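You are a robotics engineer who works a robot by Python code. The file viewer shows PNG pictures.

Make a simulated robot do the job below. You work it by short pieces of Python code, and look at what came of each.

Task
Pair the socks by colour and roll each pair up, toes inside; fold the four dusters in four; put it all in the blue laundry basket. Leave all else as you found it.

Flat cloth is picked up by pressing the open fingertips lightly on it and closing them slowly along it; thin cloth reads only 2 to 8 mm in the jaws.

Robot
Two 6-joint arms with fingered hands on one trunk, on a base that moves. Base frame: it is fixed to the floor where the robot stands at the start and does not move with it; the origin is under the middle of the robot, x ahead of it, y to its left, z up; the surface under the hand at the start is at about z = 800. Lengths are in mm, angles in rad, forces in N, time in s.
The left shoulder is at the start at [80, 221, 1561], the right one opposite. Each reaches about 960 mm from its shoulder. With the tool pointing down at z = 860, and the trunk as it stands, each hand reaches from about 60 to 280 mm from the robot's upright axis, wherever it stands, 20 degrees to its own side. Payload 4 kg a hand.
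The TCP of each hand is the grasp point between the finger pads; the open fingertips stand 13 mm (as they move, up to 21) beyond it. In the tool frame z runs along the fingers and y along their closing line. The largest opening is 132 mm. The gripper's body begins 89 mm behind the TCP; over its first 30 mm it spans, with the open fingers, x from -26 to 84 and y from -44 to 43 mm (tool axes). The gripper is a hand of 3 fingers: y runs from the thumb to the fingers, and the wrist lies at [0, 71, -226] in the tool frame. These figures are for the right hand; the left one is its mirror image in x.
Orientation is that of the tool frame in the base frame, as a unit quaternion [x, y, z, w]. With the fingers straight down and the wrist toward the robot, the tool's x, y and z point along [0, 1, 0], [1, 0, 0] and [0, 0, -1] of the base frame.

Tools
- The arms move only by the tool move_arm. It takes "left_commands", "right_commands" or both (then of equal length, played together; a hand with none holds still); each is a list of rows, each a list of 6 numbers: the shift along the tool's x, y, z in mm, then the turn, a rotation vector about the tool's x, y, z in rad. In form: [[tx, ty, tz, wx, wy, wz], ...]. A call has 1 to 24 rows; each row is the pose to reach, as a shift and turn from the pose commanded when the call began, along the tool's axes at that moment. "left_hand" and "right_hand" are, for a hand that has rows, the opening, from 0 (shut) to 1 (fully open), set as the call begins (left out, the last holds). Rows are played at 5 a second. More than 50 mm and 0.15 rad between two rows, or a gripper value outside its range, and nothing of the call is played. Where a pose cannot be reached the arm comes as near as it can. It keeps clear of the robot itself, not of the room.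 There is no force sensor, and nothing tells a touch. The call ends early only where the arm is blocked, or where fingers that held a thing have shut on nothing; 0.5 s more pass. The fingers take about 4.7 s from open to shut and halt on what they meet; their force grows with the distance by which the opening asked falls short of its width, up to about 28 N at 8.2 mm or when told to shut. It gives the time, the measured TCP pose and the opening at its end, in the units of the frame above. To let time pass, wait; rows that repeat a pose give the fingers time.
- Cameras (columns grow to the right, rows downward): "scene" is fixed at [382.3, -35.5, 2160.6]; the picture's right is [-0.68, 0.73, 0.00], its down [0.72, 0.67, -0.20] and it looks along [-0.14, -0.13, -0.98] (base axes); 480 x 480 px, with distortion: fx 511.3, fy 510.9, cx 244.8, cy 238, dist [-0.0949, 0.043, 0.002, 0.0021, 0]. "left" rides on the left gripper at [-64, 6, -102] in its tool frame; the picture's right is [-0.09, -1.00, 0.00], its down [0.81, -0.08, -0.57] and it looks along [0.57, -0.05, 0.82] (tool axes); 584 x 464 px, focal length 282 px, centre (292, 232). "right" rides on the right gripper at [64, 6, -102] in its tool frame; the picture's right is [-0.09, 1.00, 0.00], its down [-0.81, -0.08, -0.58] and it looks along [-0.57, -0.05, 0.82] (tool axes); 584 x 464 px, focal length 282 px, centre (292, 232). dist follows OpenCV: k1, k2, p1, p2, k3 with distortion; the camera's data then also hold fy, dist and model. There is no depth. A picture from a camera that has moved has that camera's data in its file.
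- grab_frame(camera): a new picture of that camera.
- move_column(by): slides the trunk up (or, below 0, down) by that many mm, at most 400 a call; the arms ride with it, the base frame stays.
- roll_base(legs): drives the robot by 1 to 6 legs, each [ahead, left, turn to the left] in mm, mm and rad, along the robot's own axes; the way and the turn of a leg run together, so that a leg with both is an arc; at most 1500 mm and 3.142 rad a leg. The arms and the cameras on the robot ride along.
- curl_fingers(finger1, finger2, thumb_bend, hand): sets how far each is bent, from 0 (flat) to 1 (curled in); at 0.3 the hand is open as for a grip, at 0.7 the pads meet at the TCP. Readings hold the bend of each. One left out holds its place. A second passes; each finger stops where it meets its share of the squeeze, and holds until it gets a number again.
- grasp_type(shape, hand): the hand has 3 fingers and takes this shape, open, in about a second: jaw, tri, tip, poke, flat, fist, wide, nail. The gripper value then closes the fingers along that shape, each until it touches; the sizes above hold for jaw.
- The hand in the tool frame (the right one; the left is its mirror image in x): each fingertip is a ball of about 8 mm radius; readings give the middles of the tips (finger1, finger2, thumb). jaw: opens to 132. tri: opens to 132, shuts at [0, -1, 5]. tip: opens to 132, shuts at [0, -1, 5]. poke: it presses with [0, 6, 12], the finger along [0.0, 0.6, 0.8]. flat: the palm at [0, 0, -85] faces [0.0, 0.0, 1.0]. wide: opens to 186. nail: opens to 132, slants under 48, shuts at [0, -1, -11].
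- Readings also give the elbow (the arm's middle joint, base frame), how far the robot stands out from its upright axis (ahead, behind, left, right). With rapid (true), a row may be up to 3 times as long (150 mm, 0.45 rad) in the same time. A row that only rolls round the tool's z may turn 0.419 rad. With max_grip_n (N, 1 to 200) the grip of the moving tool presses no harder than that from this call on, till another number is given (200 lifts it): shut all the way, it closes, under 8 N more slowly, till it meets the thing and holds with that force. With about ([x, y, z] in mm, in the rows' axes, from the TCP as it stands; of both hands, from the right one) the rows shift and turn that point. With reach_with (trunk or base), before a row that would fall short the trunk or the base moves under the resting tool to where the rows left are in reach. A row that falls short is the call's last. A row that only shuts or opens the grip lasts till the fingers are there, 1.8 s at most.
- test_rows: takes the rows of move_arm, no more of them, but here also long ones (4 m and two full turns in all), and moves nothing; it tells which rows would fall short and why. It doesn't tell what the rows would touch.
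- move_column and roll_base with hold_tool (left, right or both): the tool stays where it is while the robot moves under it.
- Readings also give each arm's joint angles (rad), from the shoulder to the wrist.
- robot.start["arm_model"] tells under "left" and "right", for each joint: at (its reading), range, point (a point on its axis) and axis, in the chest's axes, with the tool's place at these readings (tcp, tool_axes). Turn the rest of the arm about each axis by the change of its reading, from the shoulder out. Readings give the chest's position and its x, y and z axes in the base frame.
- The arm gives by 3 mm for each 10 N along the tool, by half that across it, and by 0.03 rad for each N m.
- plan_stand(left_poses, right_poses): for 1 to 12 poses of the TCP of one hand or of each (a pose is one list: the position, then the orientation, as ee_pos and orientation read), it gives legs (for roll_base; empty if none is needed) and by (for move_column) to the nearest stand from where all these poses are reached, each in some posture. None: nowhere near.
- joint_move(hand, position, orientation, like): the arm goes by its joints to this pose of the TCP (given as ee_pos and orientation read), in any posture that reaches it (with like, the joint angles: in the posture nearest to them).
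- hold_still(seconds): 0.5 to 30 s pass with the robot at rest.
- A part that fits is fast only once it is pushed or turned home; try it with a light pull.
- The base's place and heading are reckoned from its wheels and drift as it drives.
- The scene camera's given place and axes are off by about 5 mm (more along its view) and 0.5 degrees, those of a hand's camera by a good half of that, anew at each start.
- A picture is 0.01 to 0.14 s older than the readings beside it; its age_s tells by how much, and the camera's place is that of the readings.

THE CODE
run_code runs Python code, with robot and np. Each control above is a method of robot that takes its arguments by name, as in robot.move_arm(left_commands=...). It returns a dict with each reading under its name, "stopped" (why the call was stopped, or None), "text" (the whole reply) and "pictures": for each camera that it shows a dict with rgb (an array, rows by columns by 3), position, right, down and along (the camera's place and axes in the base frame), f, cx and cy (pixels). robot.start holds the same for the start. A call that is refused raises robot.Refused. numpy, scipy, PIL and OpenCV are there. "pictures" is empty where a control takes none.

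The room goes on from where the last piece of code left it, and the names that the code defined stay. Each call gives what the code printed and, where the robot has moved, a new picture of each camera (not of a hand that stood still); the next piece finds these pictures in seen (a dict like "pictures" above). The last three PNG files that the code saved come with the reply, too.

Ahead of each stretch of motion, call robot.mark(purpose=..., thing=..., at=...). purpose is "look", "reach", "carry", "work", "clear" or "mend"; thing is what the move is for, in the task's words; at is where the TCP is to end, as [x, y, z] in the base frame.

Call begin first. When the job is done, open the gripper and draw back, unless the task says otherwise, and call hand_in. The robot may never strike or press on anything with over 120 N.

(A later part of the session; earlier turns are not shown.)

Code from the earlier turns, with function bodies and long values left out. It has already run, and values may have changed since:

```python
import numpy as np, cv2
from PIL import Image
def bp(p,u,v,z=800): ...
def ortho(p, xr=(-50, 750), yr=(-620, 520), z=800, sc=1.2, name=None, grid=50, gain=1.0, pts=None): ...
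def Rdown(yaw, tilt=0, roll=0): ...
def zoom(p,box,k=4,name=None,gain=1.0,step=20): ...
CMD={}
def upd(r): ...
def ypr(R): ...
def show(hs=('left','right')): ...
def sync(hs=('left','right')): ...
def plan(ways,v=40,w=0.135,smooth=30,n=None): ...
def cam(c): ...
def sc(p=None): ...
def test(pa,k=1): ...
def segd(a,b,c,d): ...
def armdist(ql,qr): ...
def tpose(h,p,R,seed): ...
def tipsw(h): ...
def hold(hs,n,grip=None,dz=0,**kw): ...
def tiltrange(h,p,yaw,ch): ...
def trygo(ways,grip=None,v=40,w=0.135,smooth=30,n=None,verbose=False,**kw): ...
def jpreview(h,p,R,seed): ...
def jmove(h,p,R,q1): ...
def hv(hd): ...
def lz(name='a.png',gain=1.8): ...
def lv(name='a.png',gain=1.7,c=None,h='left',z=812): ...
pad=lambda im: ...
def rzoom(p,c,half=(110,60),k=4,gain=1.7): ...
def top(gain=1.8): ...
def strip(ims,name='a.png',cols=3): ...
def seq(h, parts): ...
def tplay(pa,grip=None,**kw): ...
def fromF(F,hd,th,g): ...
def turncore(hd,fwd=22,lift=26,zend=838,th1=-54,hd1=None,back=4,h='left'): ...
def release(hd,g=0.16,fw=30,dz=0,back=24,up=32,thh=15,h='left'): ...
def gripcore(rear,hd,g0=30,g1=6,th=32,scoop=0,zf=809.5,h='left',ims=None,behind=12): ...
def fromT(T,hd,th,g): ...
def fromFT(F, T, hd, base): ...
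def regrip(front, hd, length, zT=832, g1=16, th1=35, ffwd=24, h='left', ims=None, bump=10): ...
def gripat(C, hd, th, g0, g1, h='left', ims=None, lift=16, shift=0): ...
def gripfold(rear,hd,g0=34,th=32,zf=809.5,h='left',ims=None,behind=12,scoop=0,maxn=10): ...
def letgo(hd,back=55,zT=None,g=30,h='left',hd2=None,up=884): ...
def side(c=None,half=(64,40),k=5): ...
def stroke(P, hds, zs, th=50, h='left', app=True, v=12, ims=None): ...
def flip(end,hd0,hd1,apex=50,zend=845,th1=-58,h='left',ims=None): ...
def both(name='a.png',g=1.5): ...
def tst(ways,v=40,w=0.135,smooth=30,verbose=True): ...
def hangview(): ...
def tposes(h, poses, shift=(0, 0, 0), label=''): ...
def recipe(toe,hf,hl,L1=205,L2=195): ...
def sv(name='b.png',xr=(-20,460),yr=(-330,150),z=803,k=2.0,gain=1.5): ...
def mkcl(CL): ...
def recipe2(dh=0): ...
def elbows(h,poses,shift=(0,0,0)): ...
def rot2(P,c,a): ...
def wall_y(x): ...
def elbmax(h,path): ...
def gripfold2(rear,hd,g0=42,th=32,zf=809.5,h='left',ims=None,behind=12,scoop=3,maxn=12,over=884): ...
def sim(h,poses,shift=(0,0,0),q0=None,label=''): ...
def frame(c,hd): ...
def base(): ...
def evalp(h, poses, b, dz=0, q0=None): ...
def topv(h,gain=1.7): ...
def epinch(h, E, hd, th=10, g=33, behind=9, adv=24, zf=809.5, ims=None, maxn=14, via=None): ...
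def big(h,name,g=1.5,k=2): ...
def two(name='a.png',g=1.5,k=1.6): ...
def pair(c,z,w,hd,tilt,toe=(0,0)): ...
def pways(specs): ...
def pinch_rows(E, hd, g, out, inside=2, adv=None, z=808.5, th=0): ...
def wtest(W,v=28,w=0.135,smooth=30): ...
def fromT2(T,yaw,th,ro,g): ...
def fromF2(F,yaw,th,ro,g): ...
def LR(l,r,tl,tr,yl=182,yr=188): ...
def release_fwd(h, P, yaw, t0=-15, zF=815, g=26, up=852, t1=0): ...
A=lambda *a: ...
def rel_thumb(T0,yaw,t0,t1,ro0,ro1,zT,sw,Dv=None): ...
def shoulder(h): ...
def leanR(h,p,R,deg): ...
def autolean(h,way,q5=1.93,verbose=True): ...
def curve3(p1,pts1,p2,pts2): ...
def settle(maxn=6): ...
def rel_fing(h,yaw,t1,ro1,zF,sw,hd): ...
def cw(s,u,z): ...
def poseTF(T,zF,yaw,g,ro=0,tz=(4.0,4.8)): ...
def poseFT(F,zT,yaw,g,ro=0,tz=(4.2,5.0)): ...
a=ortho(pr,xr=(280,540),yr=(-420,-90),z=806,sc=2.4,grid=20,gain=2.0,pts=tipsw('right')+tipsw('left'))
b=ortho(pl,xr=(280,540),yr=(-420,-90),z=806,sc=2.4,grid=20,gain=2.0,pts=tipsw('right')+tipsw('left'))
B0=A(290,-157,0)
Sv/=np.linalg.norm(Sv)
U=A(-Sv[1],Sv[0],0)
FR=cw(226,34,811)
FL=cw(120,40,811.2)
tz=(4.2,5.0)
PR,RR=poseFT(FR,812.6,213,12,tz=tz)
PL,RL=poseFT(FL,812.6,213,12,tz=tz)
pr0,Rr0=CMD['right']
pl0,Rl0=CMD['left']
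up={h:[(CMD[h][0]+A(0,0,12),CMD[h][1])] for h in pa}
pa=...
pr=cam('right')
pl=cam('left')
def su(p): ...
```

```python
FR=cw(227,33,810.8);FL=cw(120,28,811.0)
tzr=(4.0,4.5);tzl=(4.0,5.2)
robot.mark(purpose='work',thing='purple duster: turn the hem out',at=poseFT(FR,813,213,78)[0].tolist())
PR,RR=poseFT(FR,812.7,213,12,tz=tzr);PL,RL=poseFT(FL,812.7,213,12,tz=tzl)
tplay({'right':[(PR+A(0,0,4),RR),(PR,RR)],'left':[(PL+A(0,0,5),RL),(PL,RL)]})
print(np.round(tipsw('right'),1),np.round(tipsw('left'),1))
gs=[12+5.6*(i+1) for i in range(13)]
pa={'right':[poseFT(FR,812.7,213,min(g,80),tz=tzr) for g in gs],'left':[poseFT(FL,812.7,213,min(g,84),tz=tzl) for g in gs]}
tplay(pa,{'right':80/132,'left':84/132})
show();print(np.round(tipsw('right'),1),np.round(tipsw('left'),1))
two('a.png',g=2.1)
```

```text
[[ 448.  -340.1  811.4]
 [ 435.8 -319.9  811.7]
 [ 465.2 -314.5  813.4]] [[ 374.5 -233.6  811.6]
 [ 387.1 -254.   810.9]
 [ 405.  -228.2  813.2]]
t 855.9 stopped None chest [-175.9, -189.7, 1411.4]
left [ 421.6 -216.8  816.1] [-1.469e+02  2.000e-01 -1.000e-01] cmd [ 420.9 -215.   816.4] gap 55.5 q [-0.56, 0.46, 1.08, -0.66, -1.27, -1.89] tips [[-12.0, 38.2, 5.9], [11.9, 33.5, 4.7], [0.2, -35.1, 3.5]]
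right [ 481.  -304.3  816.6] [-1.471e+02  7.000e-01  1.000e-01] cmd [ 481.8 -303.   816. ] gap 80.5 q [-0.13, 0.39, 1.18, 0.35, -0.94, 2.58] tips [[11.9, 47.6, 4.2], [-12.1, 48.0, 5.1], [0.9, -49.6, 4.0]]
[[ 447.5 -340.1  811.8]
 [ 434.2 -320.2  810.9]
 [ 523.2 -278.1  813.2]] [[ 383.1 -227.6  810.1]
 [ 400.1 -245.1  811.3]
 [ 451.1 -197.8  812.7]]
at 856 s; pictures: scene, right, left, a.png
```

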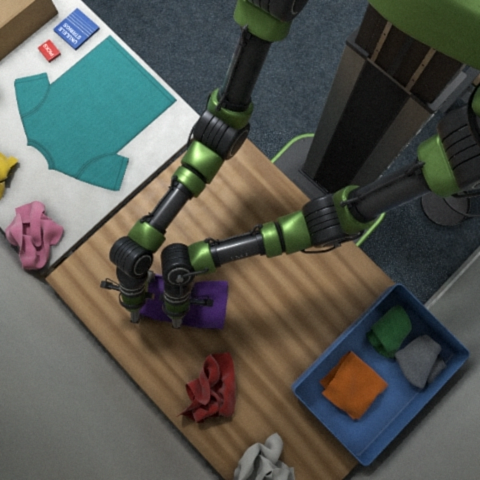

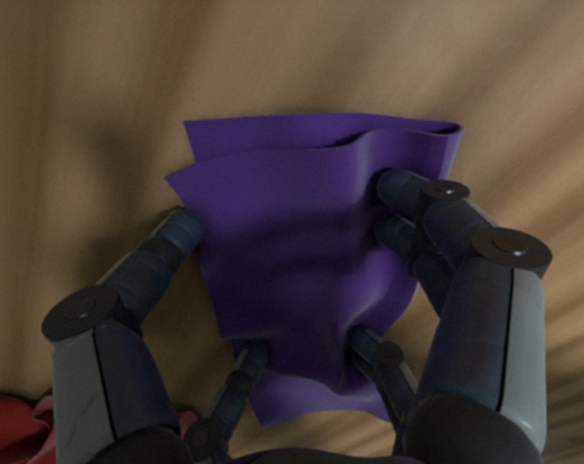

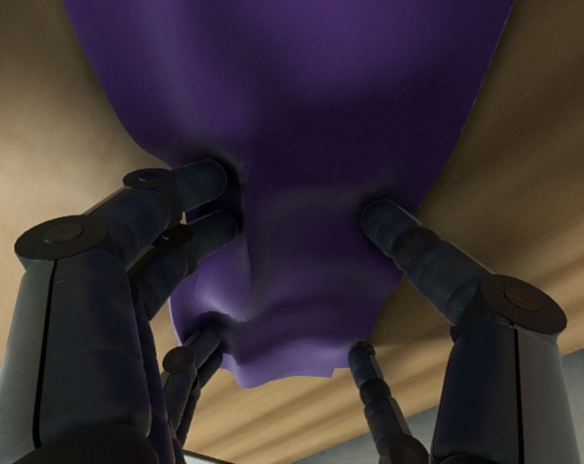

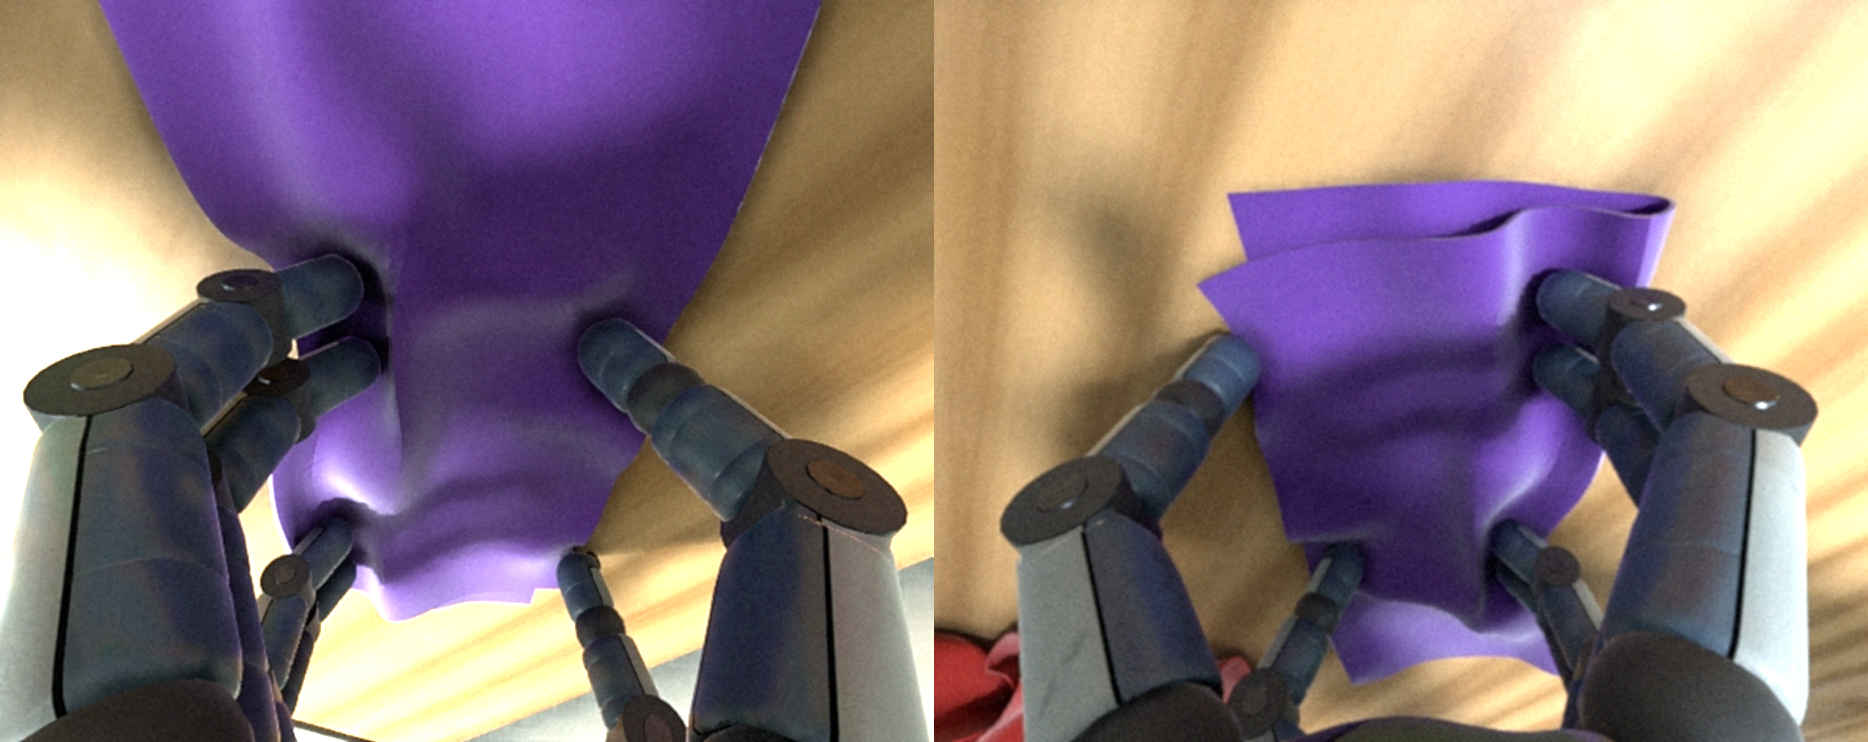

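```python
robot.mark(purpose='clear',thing='purple duster: hands off the first fold',at=[400,-180,880])
pl0,Rl0=CMD['left'];pr0,Rr0=CMD['right']
trygo({'left':[(pl0+A(0,0,22),Rl0),(A(385,-170,885),Rdown(222,0,0))],'right':[(pr0+A(0,0,22),Rr0),(A(465,-335,885),Rdown(222,0,0))]},{'left':0.35,'right':0.35},v=16,smooth=12)
show()
pr=cam('right');pl=cam('left')
a=ortho(pr,xr=(260,560),yr=(-420,-70),z=806,sc=2.2,grid=20,gain=1.9)
b=ortho(pl,xr=(260,560),yr=(-420,-70),z=806,sc=2.2,grid=20,gain=1.9)
strip([a,b],'a.png',2)
two('b.png',g=1.8)
```

```text
STOPPED stopped in row 4 (left hand): the held thing left the tool; the commanded pose is now the measured one t: 857.2
left_ee_pos: [408.9, -200.9, 854.1]
left_orientation: [0.891, -0.453, 0.001, -0.002]
left_finger_gap: 45.8
left_shape: jaw
left_bend: [0.56, 0.56, 0.56]
left_fingertips: [[-12.7, 31.2, 5.0], [11.5, 29.8, 5.7], [-0.3, -32.3, 3.5]]
left_joint angles: [-0.546, 0.396, 0.0, 1.288, -0.651, -1.41, -1.944]
left_elbow: [55.0, -63.0, 1080.0]
right_ee_pos: [476.1, -313.7, 852.7]
right_orientation: [0.89, -0.456, 0.004, -0.004]
right_finger_gap: 41.8
right_shape: jaw
right_bend: [0.58, 0.58, 0.57]
right_fingertips: [[11.6, 27.7, 4.4], [-12.1, 27.8, 6.0], [0.4, -27.6, 2.8]]
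right_joint angles: [-0
t 857.2 stopped stopped in row 4 (left hand): the held thing left the tool; the commanded pose is now the measured one chest [-175.3, -189.5, 1411.4]
left [ 408.9 -200.9  854.1] [-143.9    0.3   -0. ] cmd [ 408.9 -200.9  854.1] gap 45.8 q [-0.55, 0.4, 1.29, -0.65, -1.41, -1.94] tips [[-12.7, 31.2, 5.0], [11.5, 29.8, 5.7], [-0.3, -32.3, 3.5]]
right [ 476.1 -313.7  852.7] [-144.3    0.6    0.2] cmd [ 476.1 -313.7  852.7] gap 41.8 q [-0.11, 0.38, 1.32, 0.37, -1.08, 2.55] tips [[11.6, 27.7, 4.4], [-12.1, 27.8, 6.0], [0.4, -27.6, 2.8]]
at 857 s; pictures: scene, right, left, a.png, b.png
```

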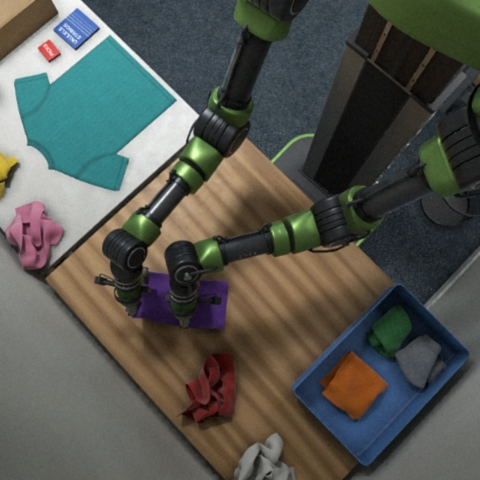

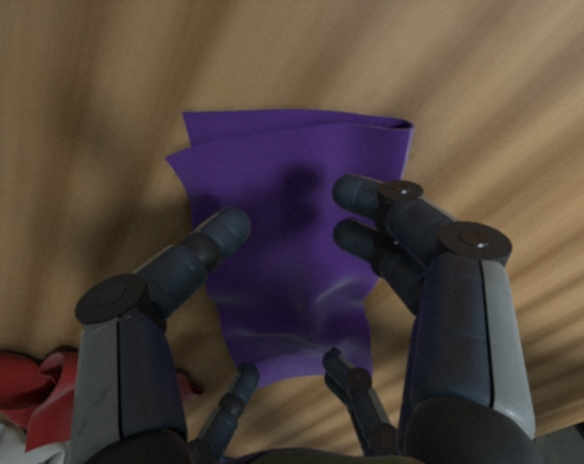

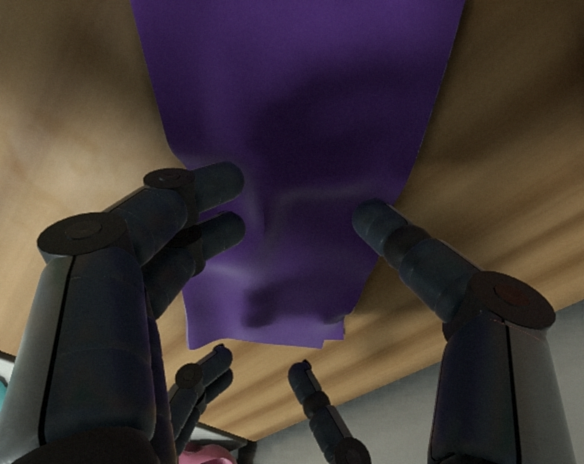

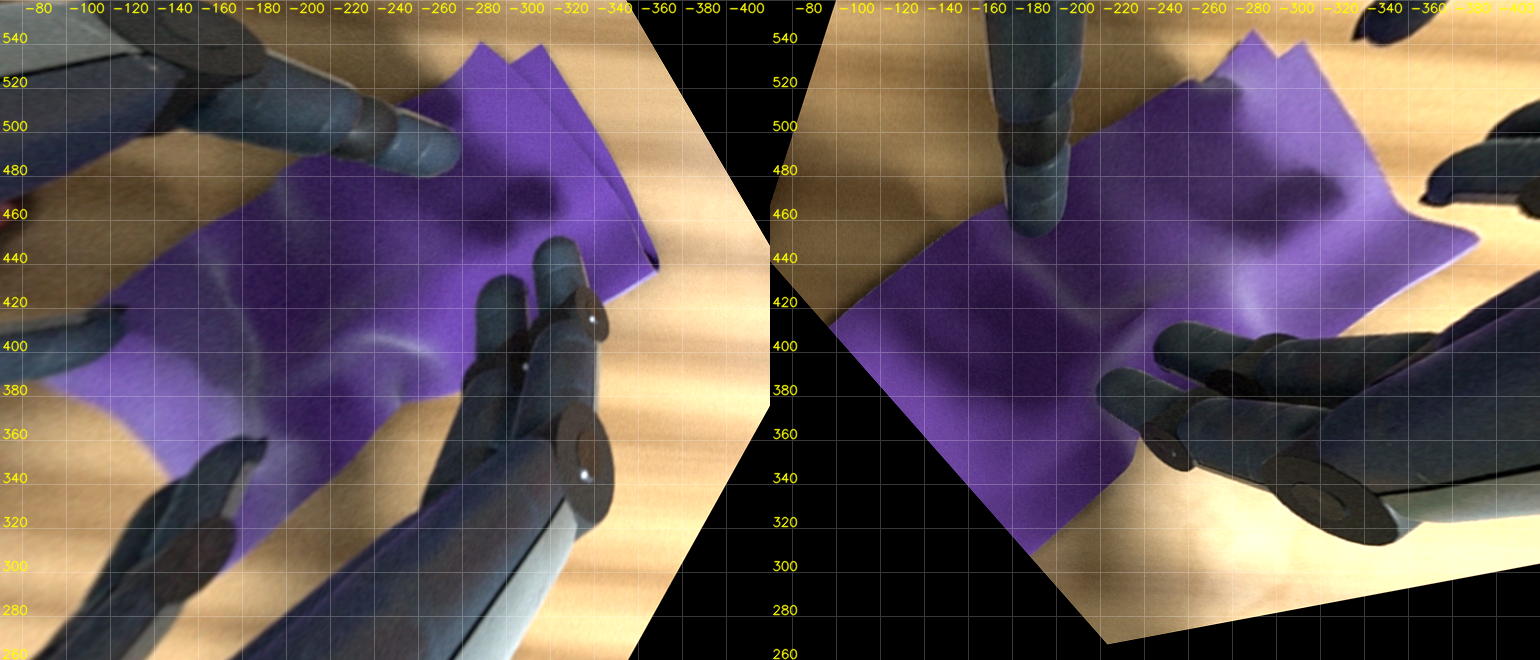

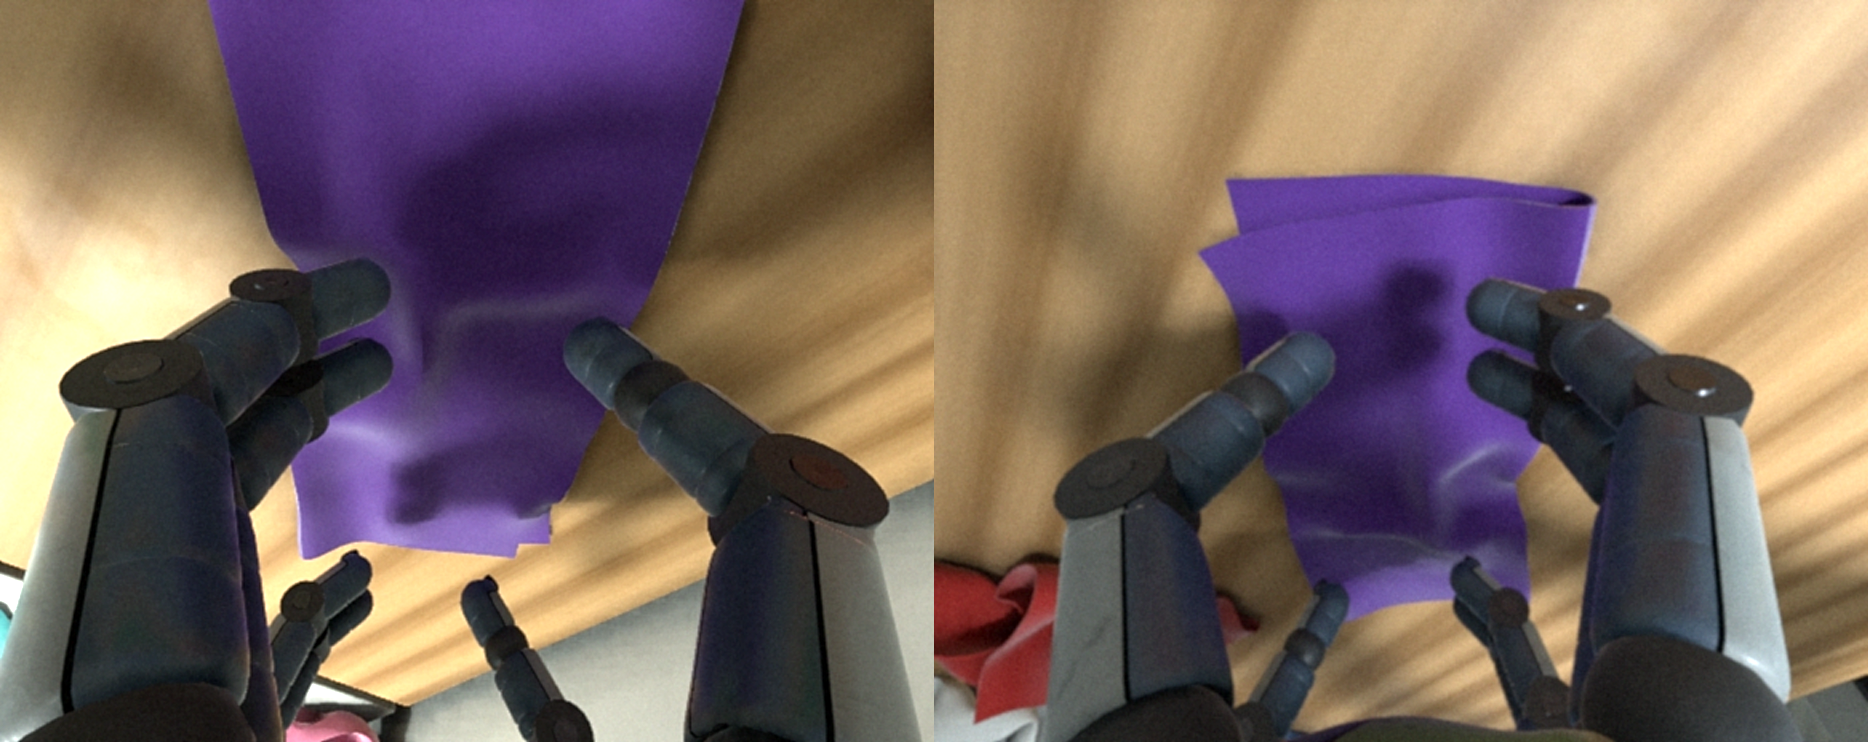

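```python
sync()
robot.mark(purpose='clear',thing='purple duster: left hand aside for the second fold',at=[325,-85,885])
trygo({'left':[(A(385,-165,880),Rdown(216,0,0)),(A(325,-85,885),Rdown(216,0,0))]},v=26,smooth=20)
pr=cam('right');pl=cam('left')
a=ortho(pl,xr=(260,560),yr=(-420,-60),z=806,sc=2.2,grid=20,gain=1.9)
b=ortho(sc(),xr=(260,560),yr=(-420,-60),z=806,sc=2.2,grid=20,gain=1.7)
strip([a,b],'a.png',2)
two('b.png',g=1.8)
```

```text
at 859 s; pictures: scene, right, left, a.png, b.png
```

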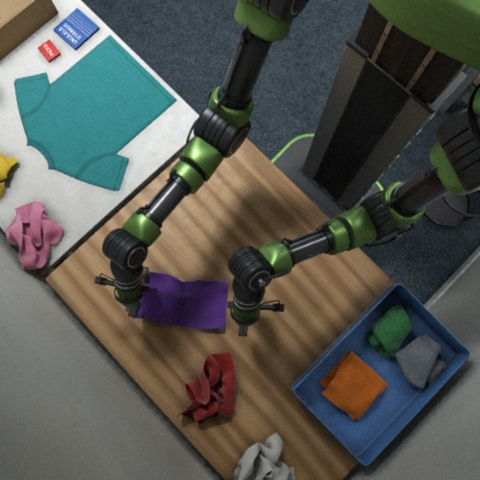

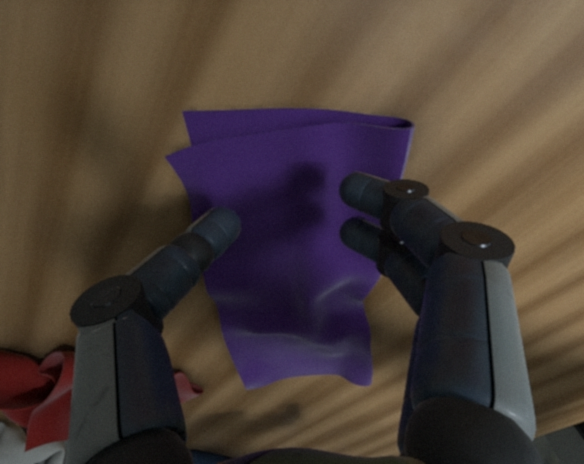

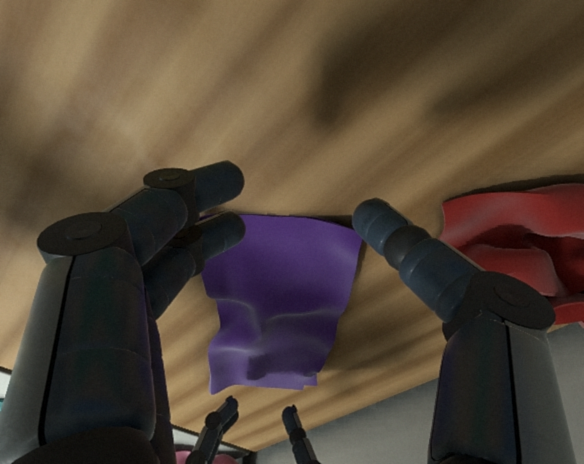

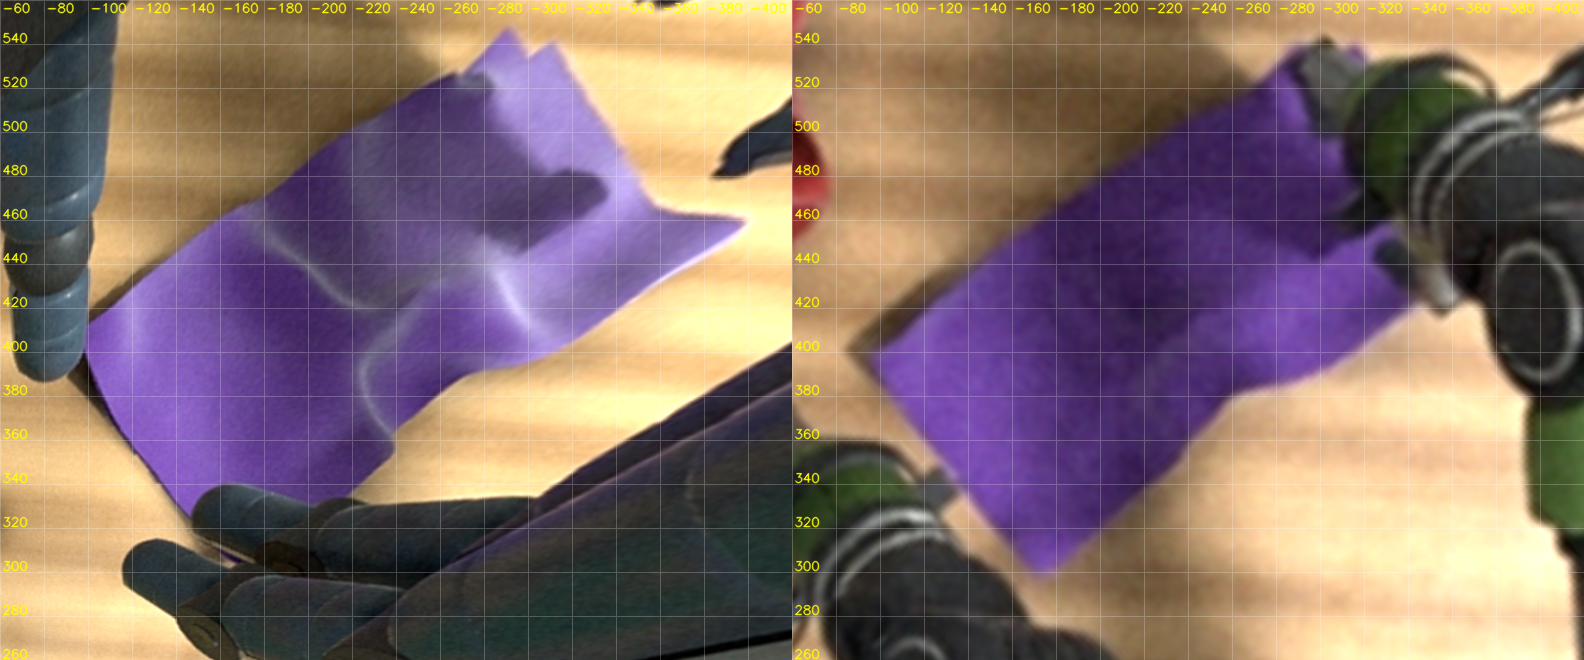

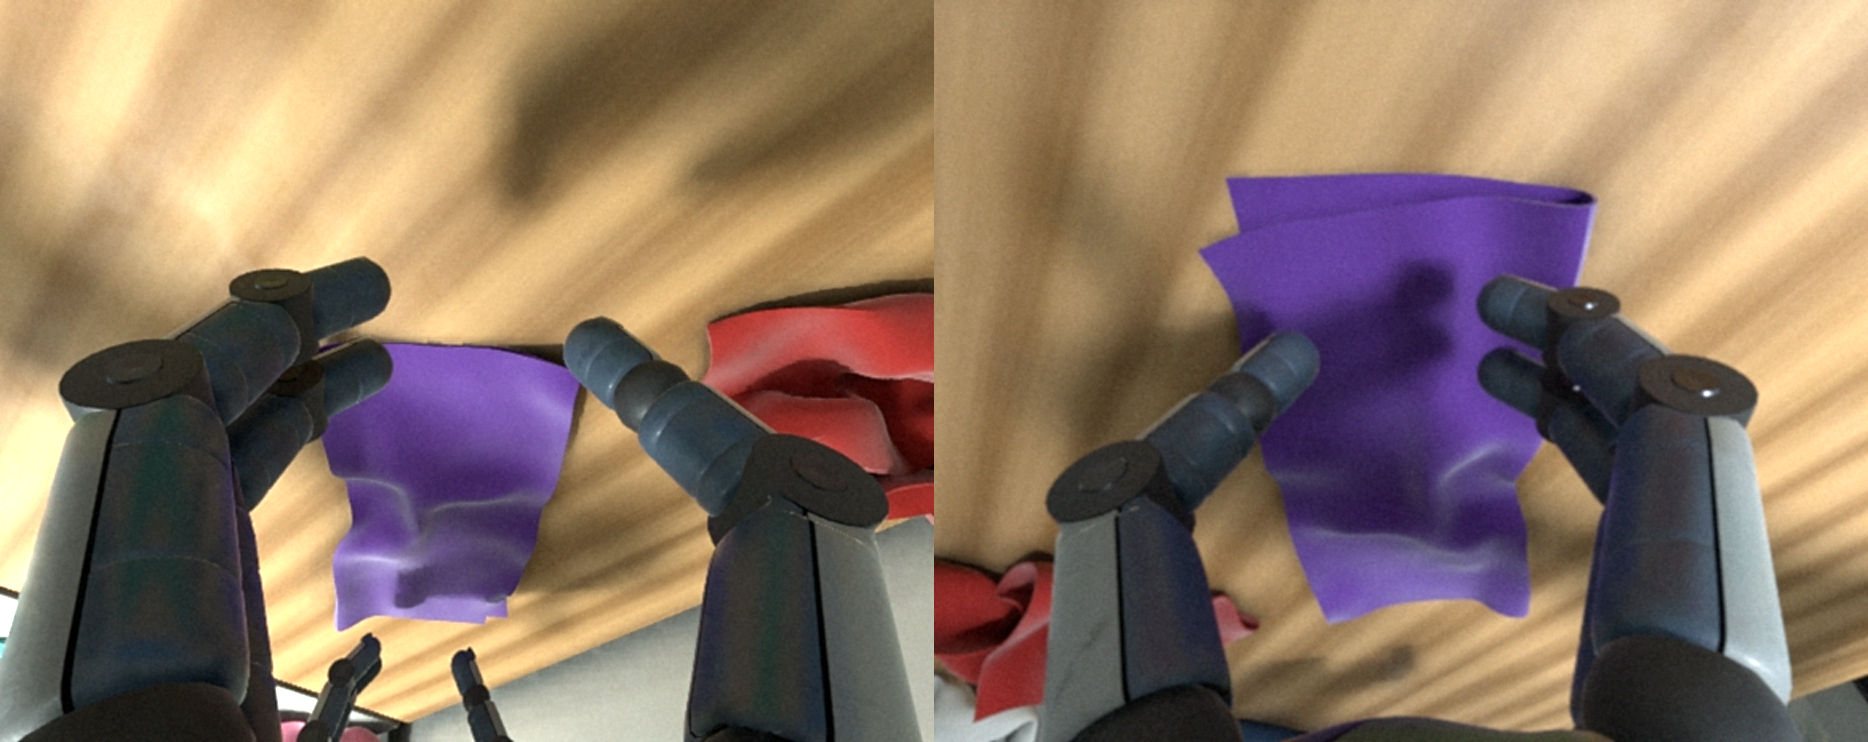

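```python
E=A(499.7,-335.4,0);N=hv(116)
T=E+44.5*N;T[2]=810.3
P,R=poseTF(T,808.5,296,22);print(P,ypr(R))
W={'right':[(A(484,-314,856),Rdown(262,0,0)),(P+A(0,0,30),R),(P+A(0,0,13),R)],'left':[(A(215,-90,895),Rdown(218,0,0))]}
if wtest(W,v=20,w=0.2):
    robot.mark(purpose='reach',thing='purple duster: right end, both layers',at=P.tolist())
    trygo(W,{'right':22/132},v=20,w=0.14)
    show();print(np.round(tipsw('right'),1))
    lv('a.png',h='right',z=804,gain=1.9)
```

```text
[ 489.00198545 -313.46581967  813.78586435] [-64.    1.5   0. ]
right n 9 err 0.3@8 margin 0.18 dq 0.26 step 11 0.191 zmin 827 wrist xmax 522 ymax -362 zmin 1051 qend [-0.05, 0.94, 0.21, 0.65, -1.51, 1.0]
left n 9 err 0.3@3 margin 0.36 dq 0.04 step 14 0.004 zmin 886 wrist xmax 260 ymax -127 zmin 1111 qend [-0.57, -0.17, 2.1, -0.66, -1.64, -2.05]
    ['every row is in reach'] (299, array([-121.,   47., 1035.]))
t 863.2 stopped None chest [-175.9, -189.1, 1411.4]
left [214.9 -89.6 895.2] [-1.42e+02 -1.00e-01  1.00e-01] cmd [215. -90. 895.] gap 46.0 q [-0.56, -0.18, 2.12, -0.65, -1.64, -2.05] tips [[-12.7, 31.2, 5.0], [11.5, 29.8, 5.7], [-0.3, -32.3, 3.5]]
right [ 488.4 -313.5  827.1] [-64.2   1.6  -0.1] cmd [ 489.  -313.5  826.8] gap 20.5 q [-0.05, 0.85, 0.42, 0.65, -1.59, 1.07] tips [[11.7, 18.6, 5.6], [-11.4, 19.1, 4.6], [0.0, -19.8, 5.4]]
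[[ 506.9 -325.   821. ]
 [ 486.4 -335.5  822. ]
 [ 479.7 -295.5  822.2]]
at 863 s; pictures: scene, right, left, a.png
```

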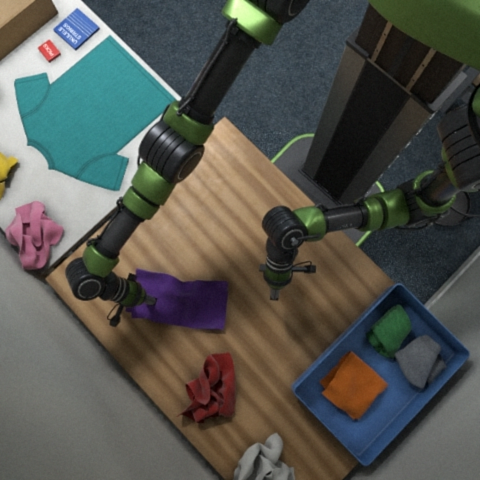

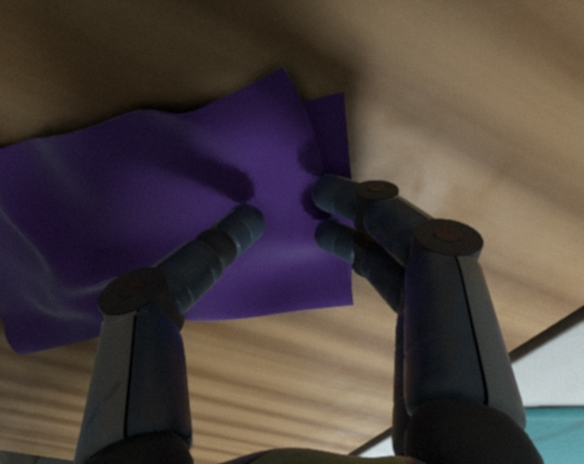

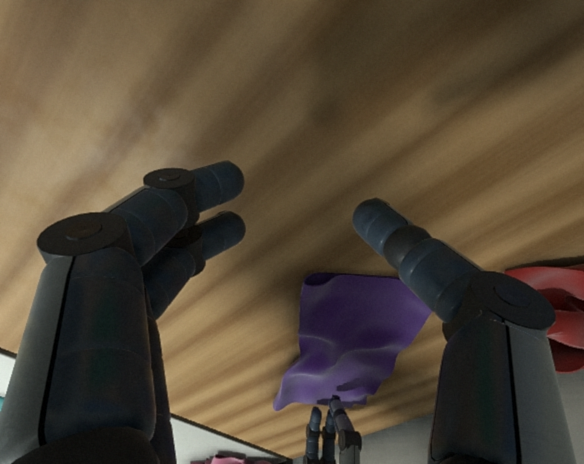

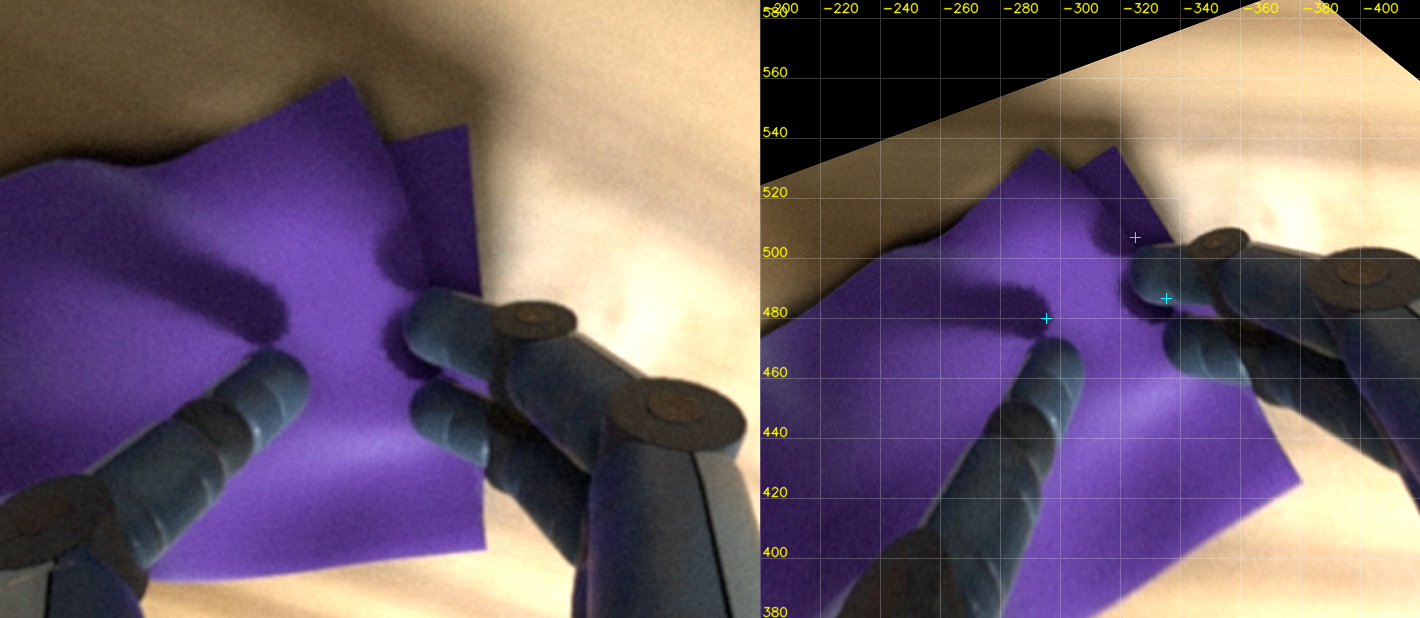

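```python
pr=cam('right')
Ue=hv(26)
def un(p): d=np.array(p)-E; return np.round([d@Ue,d@N],1)
print('bottom',[un(bp(pr,u,v,802.5)) for u,v in [(344,93),(348,140),(351,177),(352,250),(353,304)]])
print('top',[un(bp(pr,u,v,804.5)) for u,v in [(283,68),(303,102),(317,137),(324,172)]])
print('tips',[un(p) for p in tipsw('right')])
zoom(pr,(270,55,380,265),5,name='a.png',gain=2.6,step=10)
```

```text
bottom [array([41. , -1.6]), array([21.8, -3.5]), array([ 3.9, -5.2]), array([-41.5,  -6.8]), array([-88. ,  -8.6])]
top [array([52.2, 21.9]), array([39.5, 15.2]), array([24.9, 10.2]), array([8.4, 7.7])]
tips [array([11.1,  6.1]), array([-12. ,   5.7]), array([-0.5, 44.6])]
at 863 s; pictures: a.png
```

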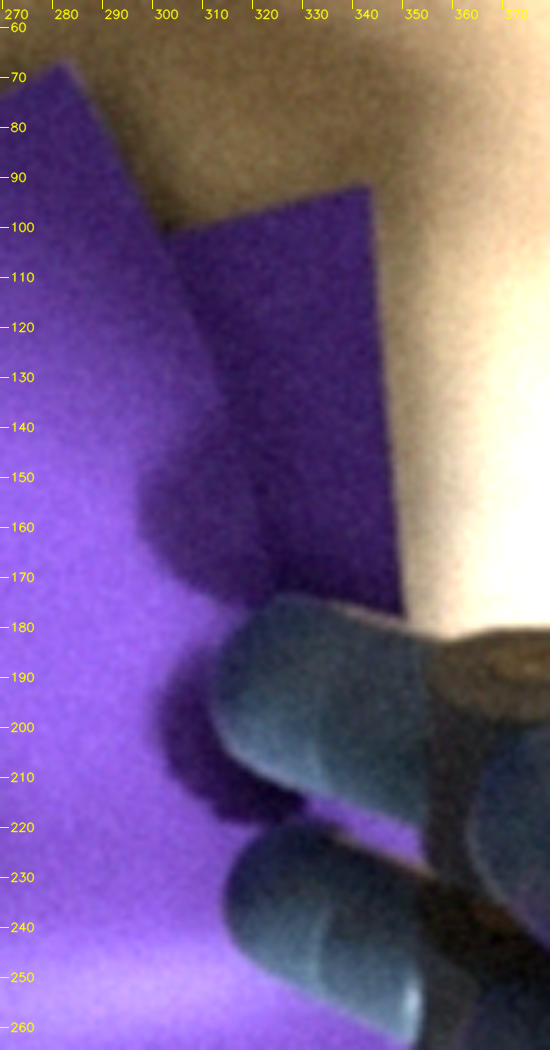

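```python
T=E+39*N+1.0*Ue;T[2]=810.6
tz=(4.8,5.0)
P,R=poseTF(T,808.4,296,22,tz=tz)
robot.mark(purpose='work',thing='purple duster: pinch both layers of the right end',at=P.tolist())
tplay({'right':[(P+A(0,0,7),R),(P+A(0,0,1.5),R),(P,R)]})
print([un(p) for p in tipsw('right')],np.round(tipsw('right'),1)[:,2])
rows=[]
for i,g in enumerate((16.4,10.8,5.2,0,-4,-4)):
    Ti=T-N*min(3,0.8*(i+1));rows.append((Ti-R@A(0,-g/2-9,tz[0]),R))
tplay({'right':rows},{'right':0},max_grip_n=17)
p1=topv('right',2.0);show(['right'])
P1=CMD['right'][0]
robot.mark(purpose='work',thing='purple duster: second fold',at=[380,-162,825])
trygo({'right':[(P1+A(0,0,14)+4*N,R),(P1+A(0,0,38)+20*N,Rdown(298,3))]},v=13,smooth=10)
p2=topv('right',2.0);strip([p1,p2],'b.png',2)
show(['right']);two('a.png',g=1.9)
```

```text
right n 3 err 12.1@2 margin 0.35 dq 0.14 step 8 0.026 zmin 814 wrist xmax 516 ymax -392 zmin 1043 qend [-0.03, 0.85, 0.39, 0.67, -1.58, 1.03]
NOT PLAYED: ['right hand would fall short: row 1, 2, 3 (row 1: the arm is stretched; short by 5.0 mm and 0.017 rad; the last pose is in reach with the trunk moved by -150.0 mm; with reach_with the robot looks for a place from which the rows are in reach)']
[array([11.1,  6.1]), array([-12. ,   5.7]), array([-0.5, 44.6])] [821.  822.  822.2]
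right n 6 err 12.4@1 margin 0.34 dq 0.07 step 13 0.026 zmin 815 wrist xmax 515 ymax -383 zmin 1042 qend [-0.05, 0.82, 0.43, 0.67, -1.59, 1.05]
NOT PLAYED: ['right hand would fall short: row 1, 2, 3, 4, 5, 6 (row 1: the arm is stretched; short by 9.0 mm and 0.017 rad; the last pose is in reach with the trunk moved by -150.0 mm; with reach_with the robot looks for a place from which the rows are in reach)']
t 863.2 stopped None chest [-175.9, -189.1, 1411.4]
right [ 488.4 -313.5  827.1] [-64.2   1.6  -0.1] cmd [ 489.  -313.5  826.8] gap 20.5 q [-0.05, 0.85, 0.42, 0.65, -1.59, 1.07] tips [[11.7, 18.6, 5.6], [-11.4, 19.1, 4.6], [0.0, -19.8, 5.4]]
t 865.4 stopped None chest [-175.9, -188.9, 1411.4]
right [ 479.7 -295.6  865.4] [-62.2   2.8  -0. ] cmd [ 480.2 -295.5  864.8] gap 20.5 q [-0.08, 0.74, 0.74, 0.69, -1.77, 1.19] tips [[11.7, 18.6, 5.6], [-11.4, 19.1, 4.6], [0.0, -19.8, 5.4]]
at 865 s; pictures: scene, right, b.png, a.png
```

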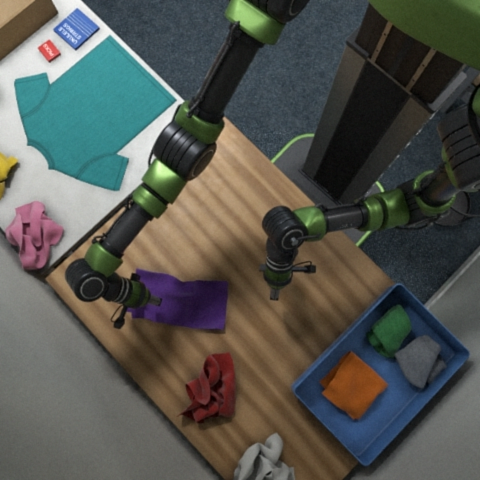

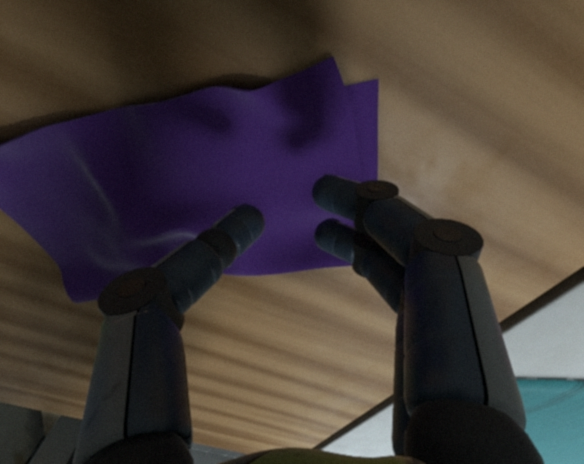

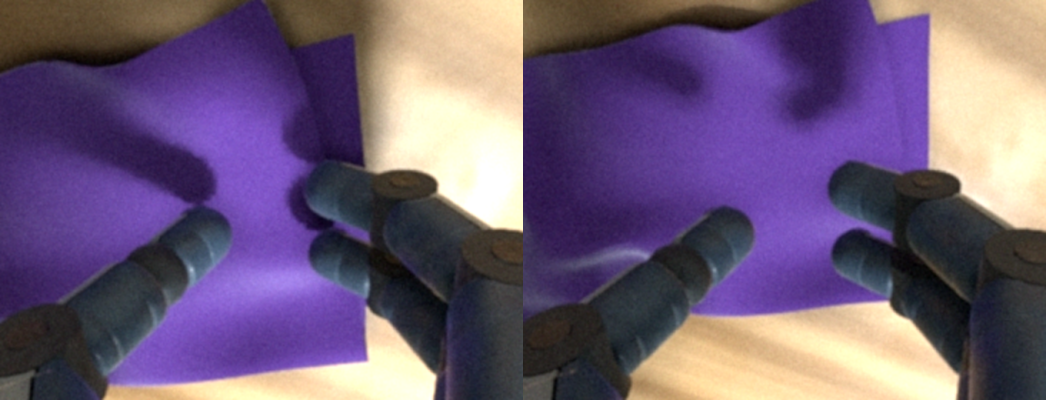

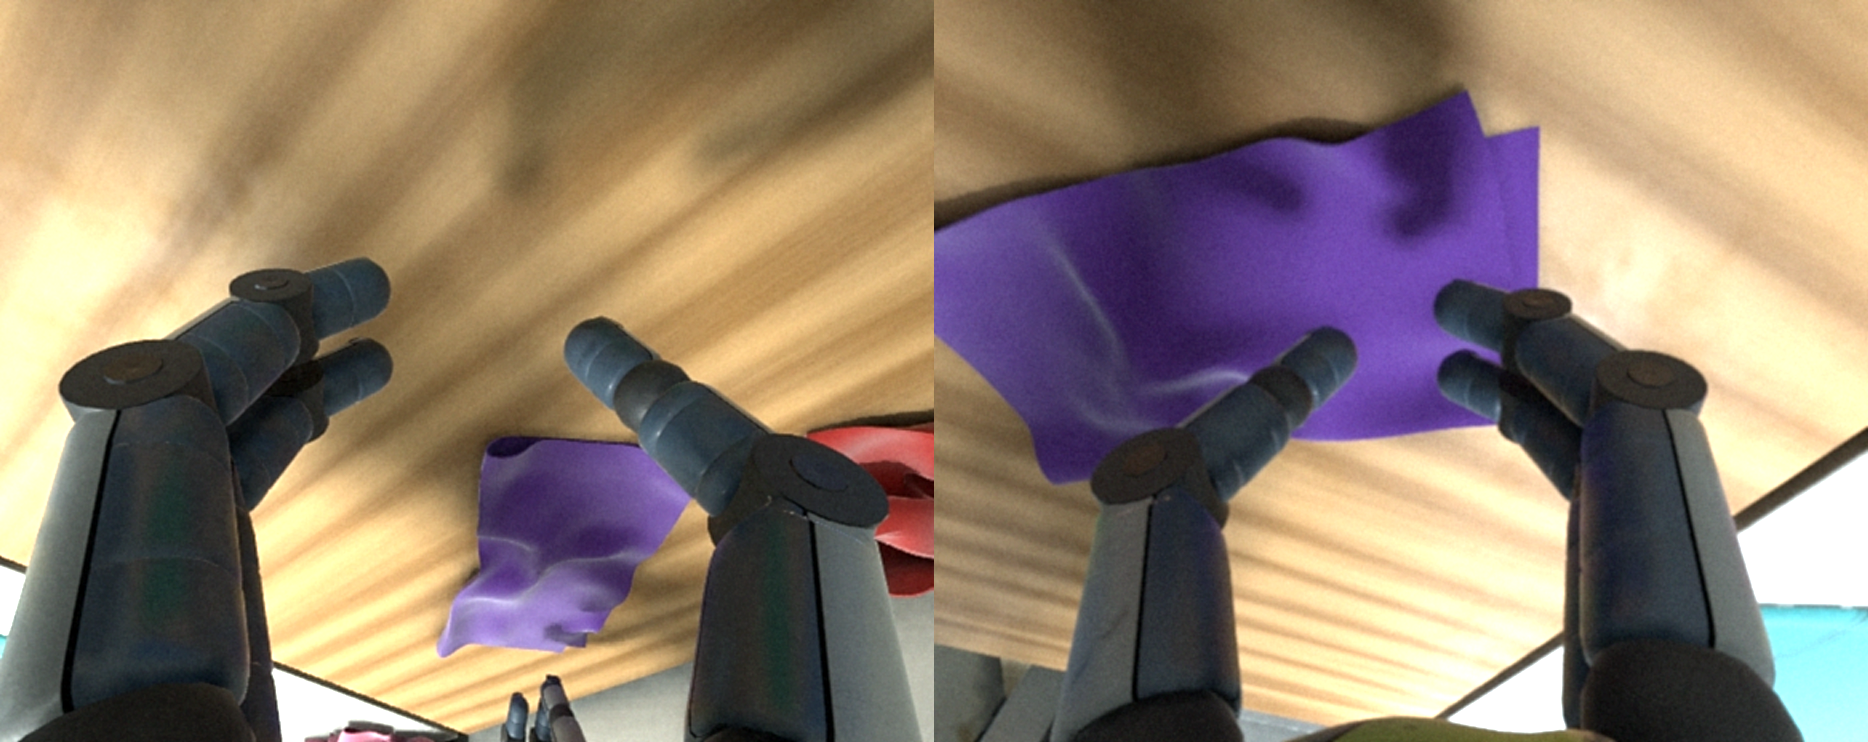

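```python
class NotPlayed(Exception): pass
def must(ok):
    if not ok: raise NotPlayed('motion not played or stopped')
robot.mark(purpose='reach',thing='purple duster: right end, both layers',at=P.tolist())
upd(robot.move_column(by=-40));sync();show()
must(tplay({'right':[(P+A(-3,6,12),R),(P+A(0,0,7),R),(P+A(0,0,1.5),R),(P,R)]}))
print([un(p) for p in tipsw('right')],np.round(tipsw('right'),1)[:,2])
show(['right'])
Image.fromarray(topv('right',2.2)).save('a.png')
```

```text
t 866.6 stopped None chest [-176.2, -188.9, 1371.8]
left [214.8 -89.5 855.7] [-1.42e+02 -1.00e-01  1.00e-01] cmd [214.8 -89.5 855.7] gap 46.0 q [-0.56, -0.18, 2.12, -0.65, -1.64, -2.05] tips [[-12.7, 31.2, 5.0], [11.5, 29.8, 5.7], [-0.3, -32.3, 3.5]]
right [ 480.  -295.1  825.3] [-62.2   2.8  -0. ] cmd [ 480.  -295.1  825.3] gap 20.5 q [-0.08, 0.74, 0.73, 0.69, -1.77, 1.19] tips [[11.7, 18.6, 5.6], [-11.4, 19.1, 4.6], [0.0, -19.8, 5.4]]
[array([13. ,  0.3]), array([-10.1,   1.2]), array([ 1.7, 37.7])] [810.1 810.  812.2]
t 868.0 stopped None chest [-177.0, -189.0, 1371.9]
right [ 493.6 -318.8  816.5] [-63.8   3.2  -0.2] cmd [ 492.4 -318.1  814.4] gap 20.8 q [-0.03, 0.84, 0.52, 0.68, -1.7, 1.11] tips [[11.2, 17.7, 5.4], [-11.9, 16.7, 5.6], [0.0, -19.8, 5.4]]
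at 868 s; pictures: scene, right, left, a.png
```

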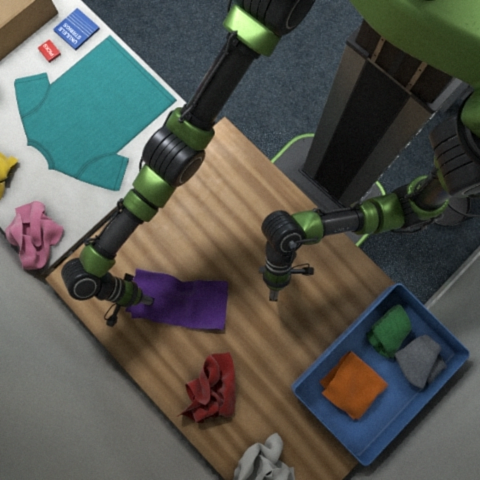

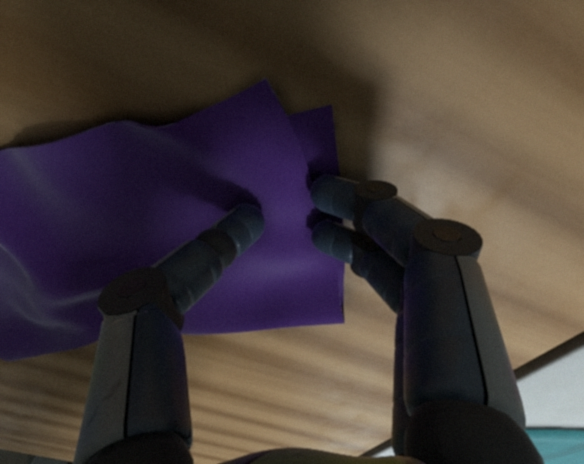

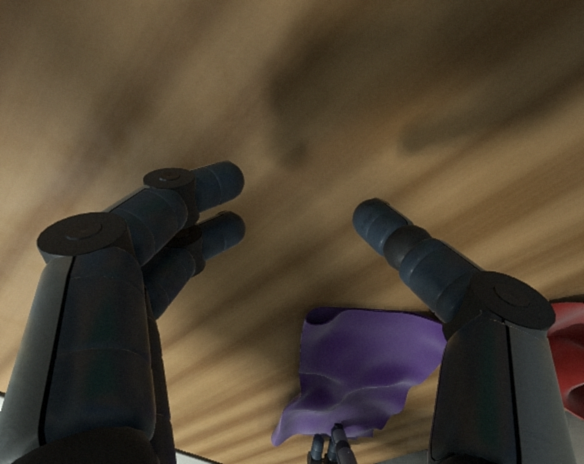

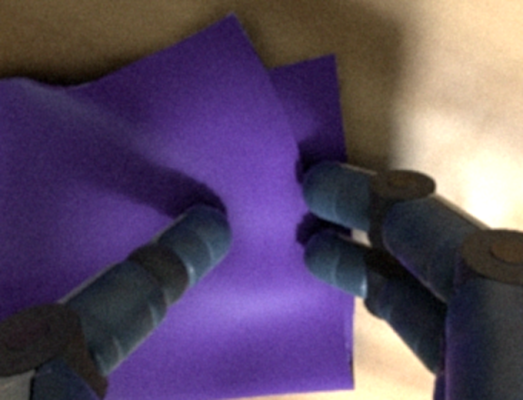

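```python
robot.mark(purpose='work',thing='purple duster: pinch both layers of the right end',at=P.tolist())
rows=[]
for i,g in enumerate((16.4,10.8,5.2,0,-4,-4)):
    Ti=T-N*min(3,0.8*(i+1));rows.append((Ti-R@A(0,-g/2-9,tz[0]),R))
must(tplay({'right':rows},{'right':0},max_grip_n=17))
p1=topv('right',2.0);show(['right'])
P1=CMD['right'][0]
robot.mark(purpose='work',thing='purple duster: second fold',at=[380,-162,825])
must(trygo({'right':[(P1+A(0,0,14)+4*N,R),(P1+A(0,0,38)+20*N,Rdown(298,3))]},v=13,smooth=10))
p2=topv('right',2.0);strip([p1,p2],'b.png',2)
show(['right']);two('a.png',g=1.9)
```

```text
t 869.9 stopped None chest [-176.3, -189.0, 1371.8]
right [ 488.9 -309.6  816.2] [-63.8   3.1   0. ] cmd [ 488.  -309.1  815. ] gap 0.0 q [-0.05, 0.79, 0.6, 0.68, -1.71, 1.14] tips [[11.4, 9.3, 5.3], [-11.9, 2.9, 4.0], [0.4, -1.9, 3.5]]
t 871.4 stopped None chest [-176.0, -188.9, 1371.8]
right [ 479.7 -291.6  853. ] [-61.9   3.1  -0.1] cmd [ 479.2 -291.1  853. ] gap 0.0 q [-0.08, 0.72, 0.84, 0.7, -1.84, 1.25] tips [[11.5, 9.1, 6.3], [-11.9, 2.9, 4.0], [0.4, -1.9, 3.5]]
at 872 s; pictures: scene, right, b.png, a.png
```

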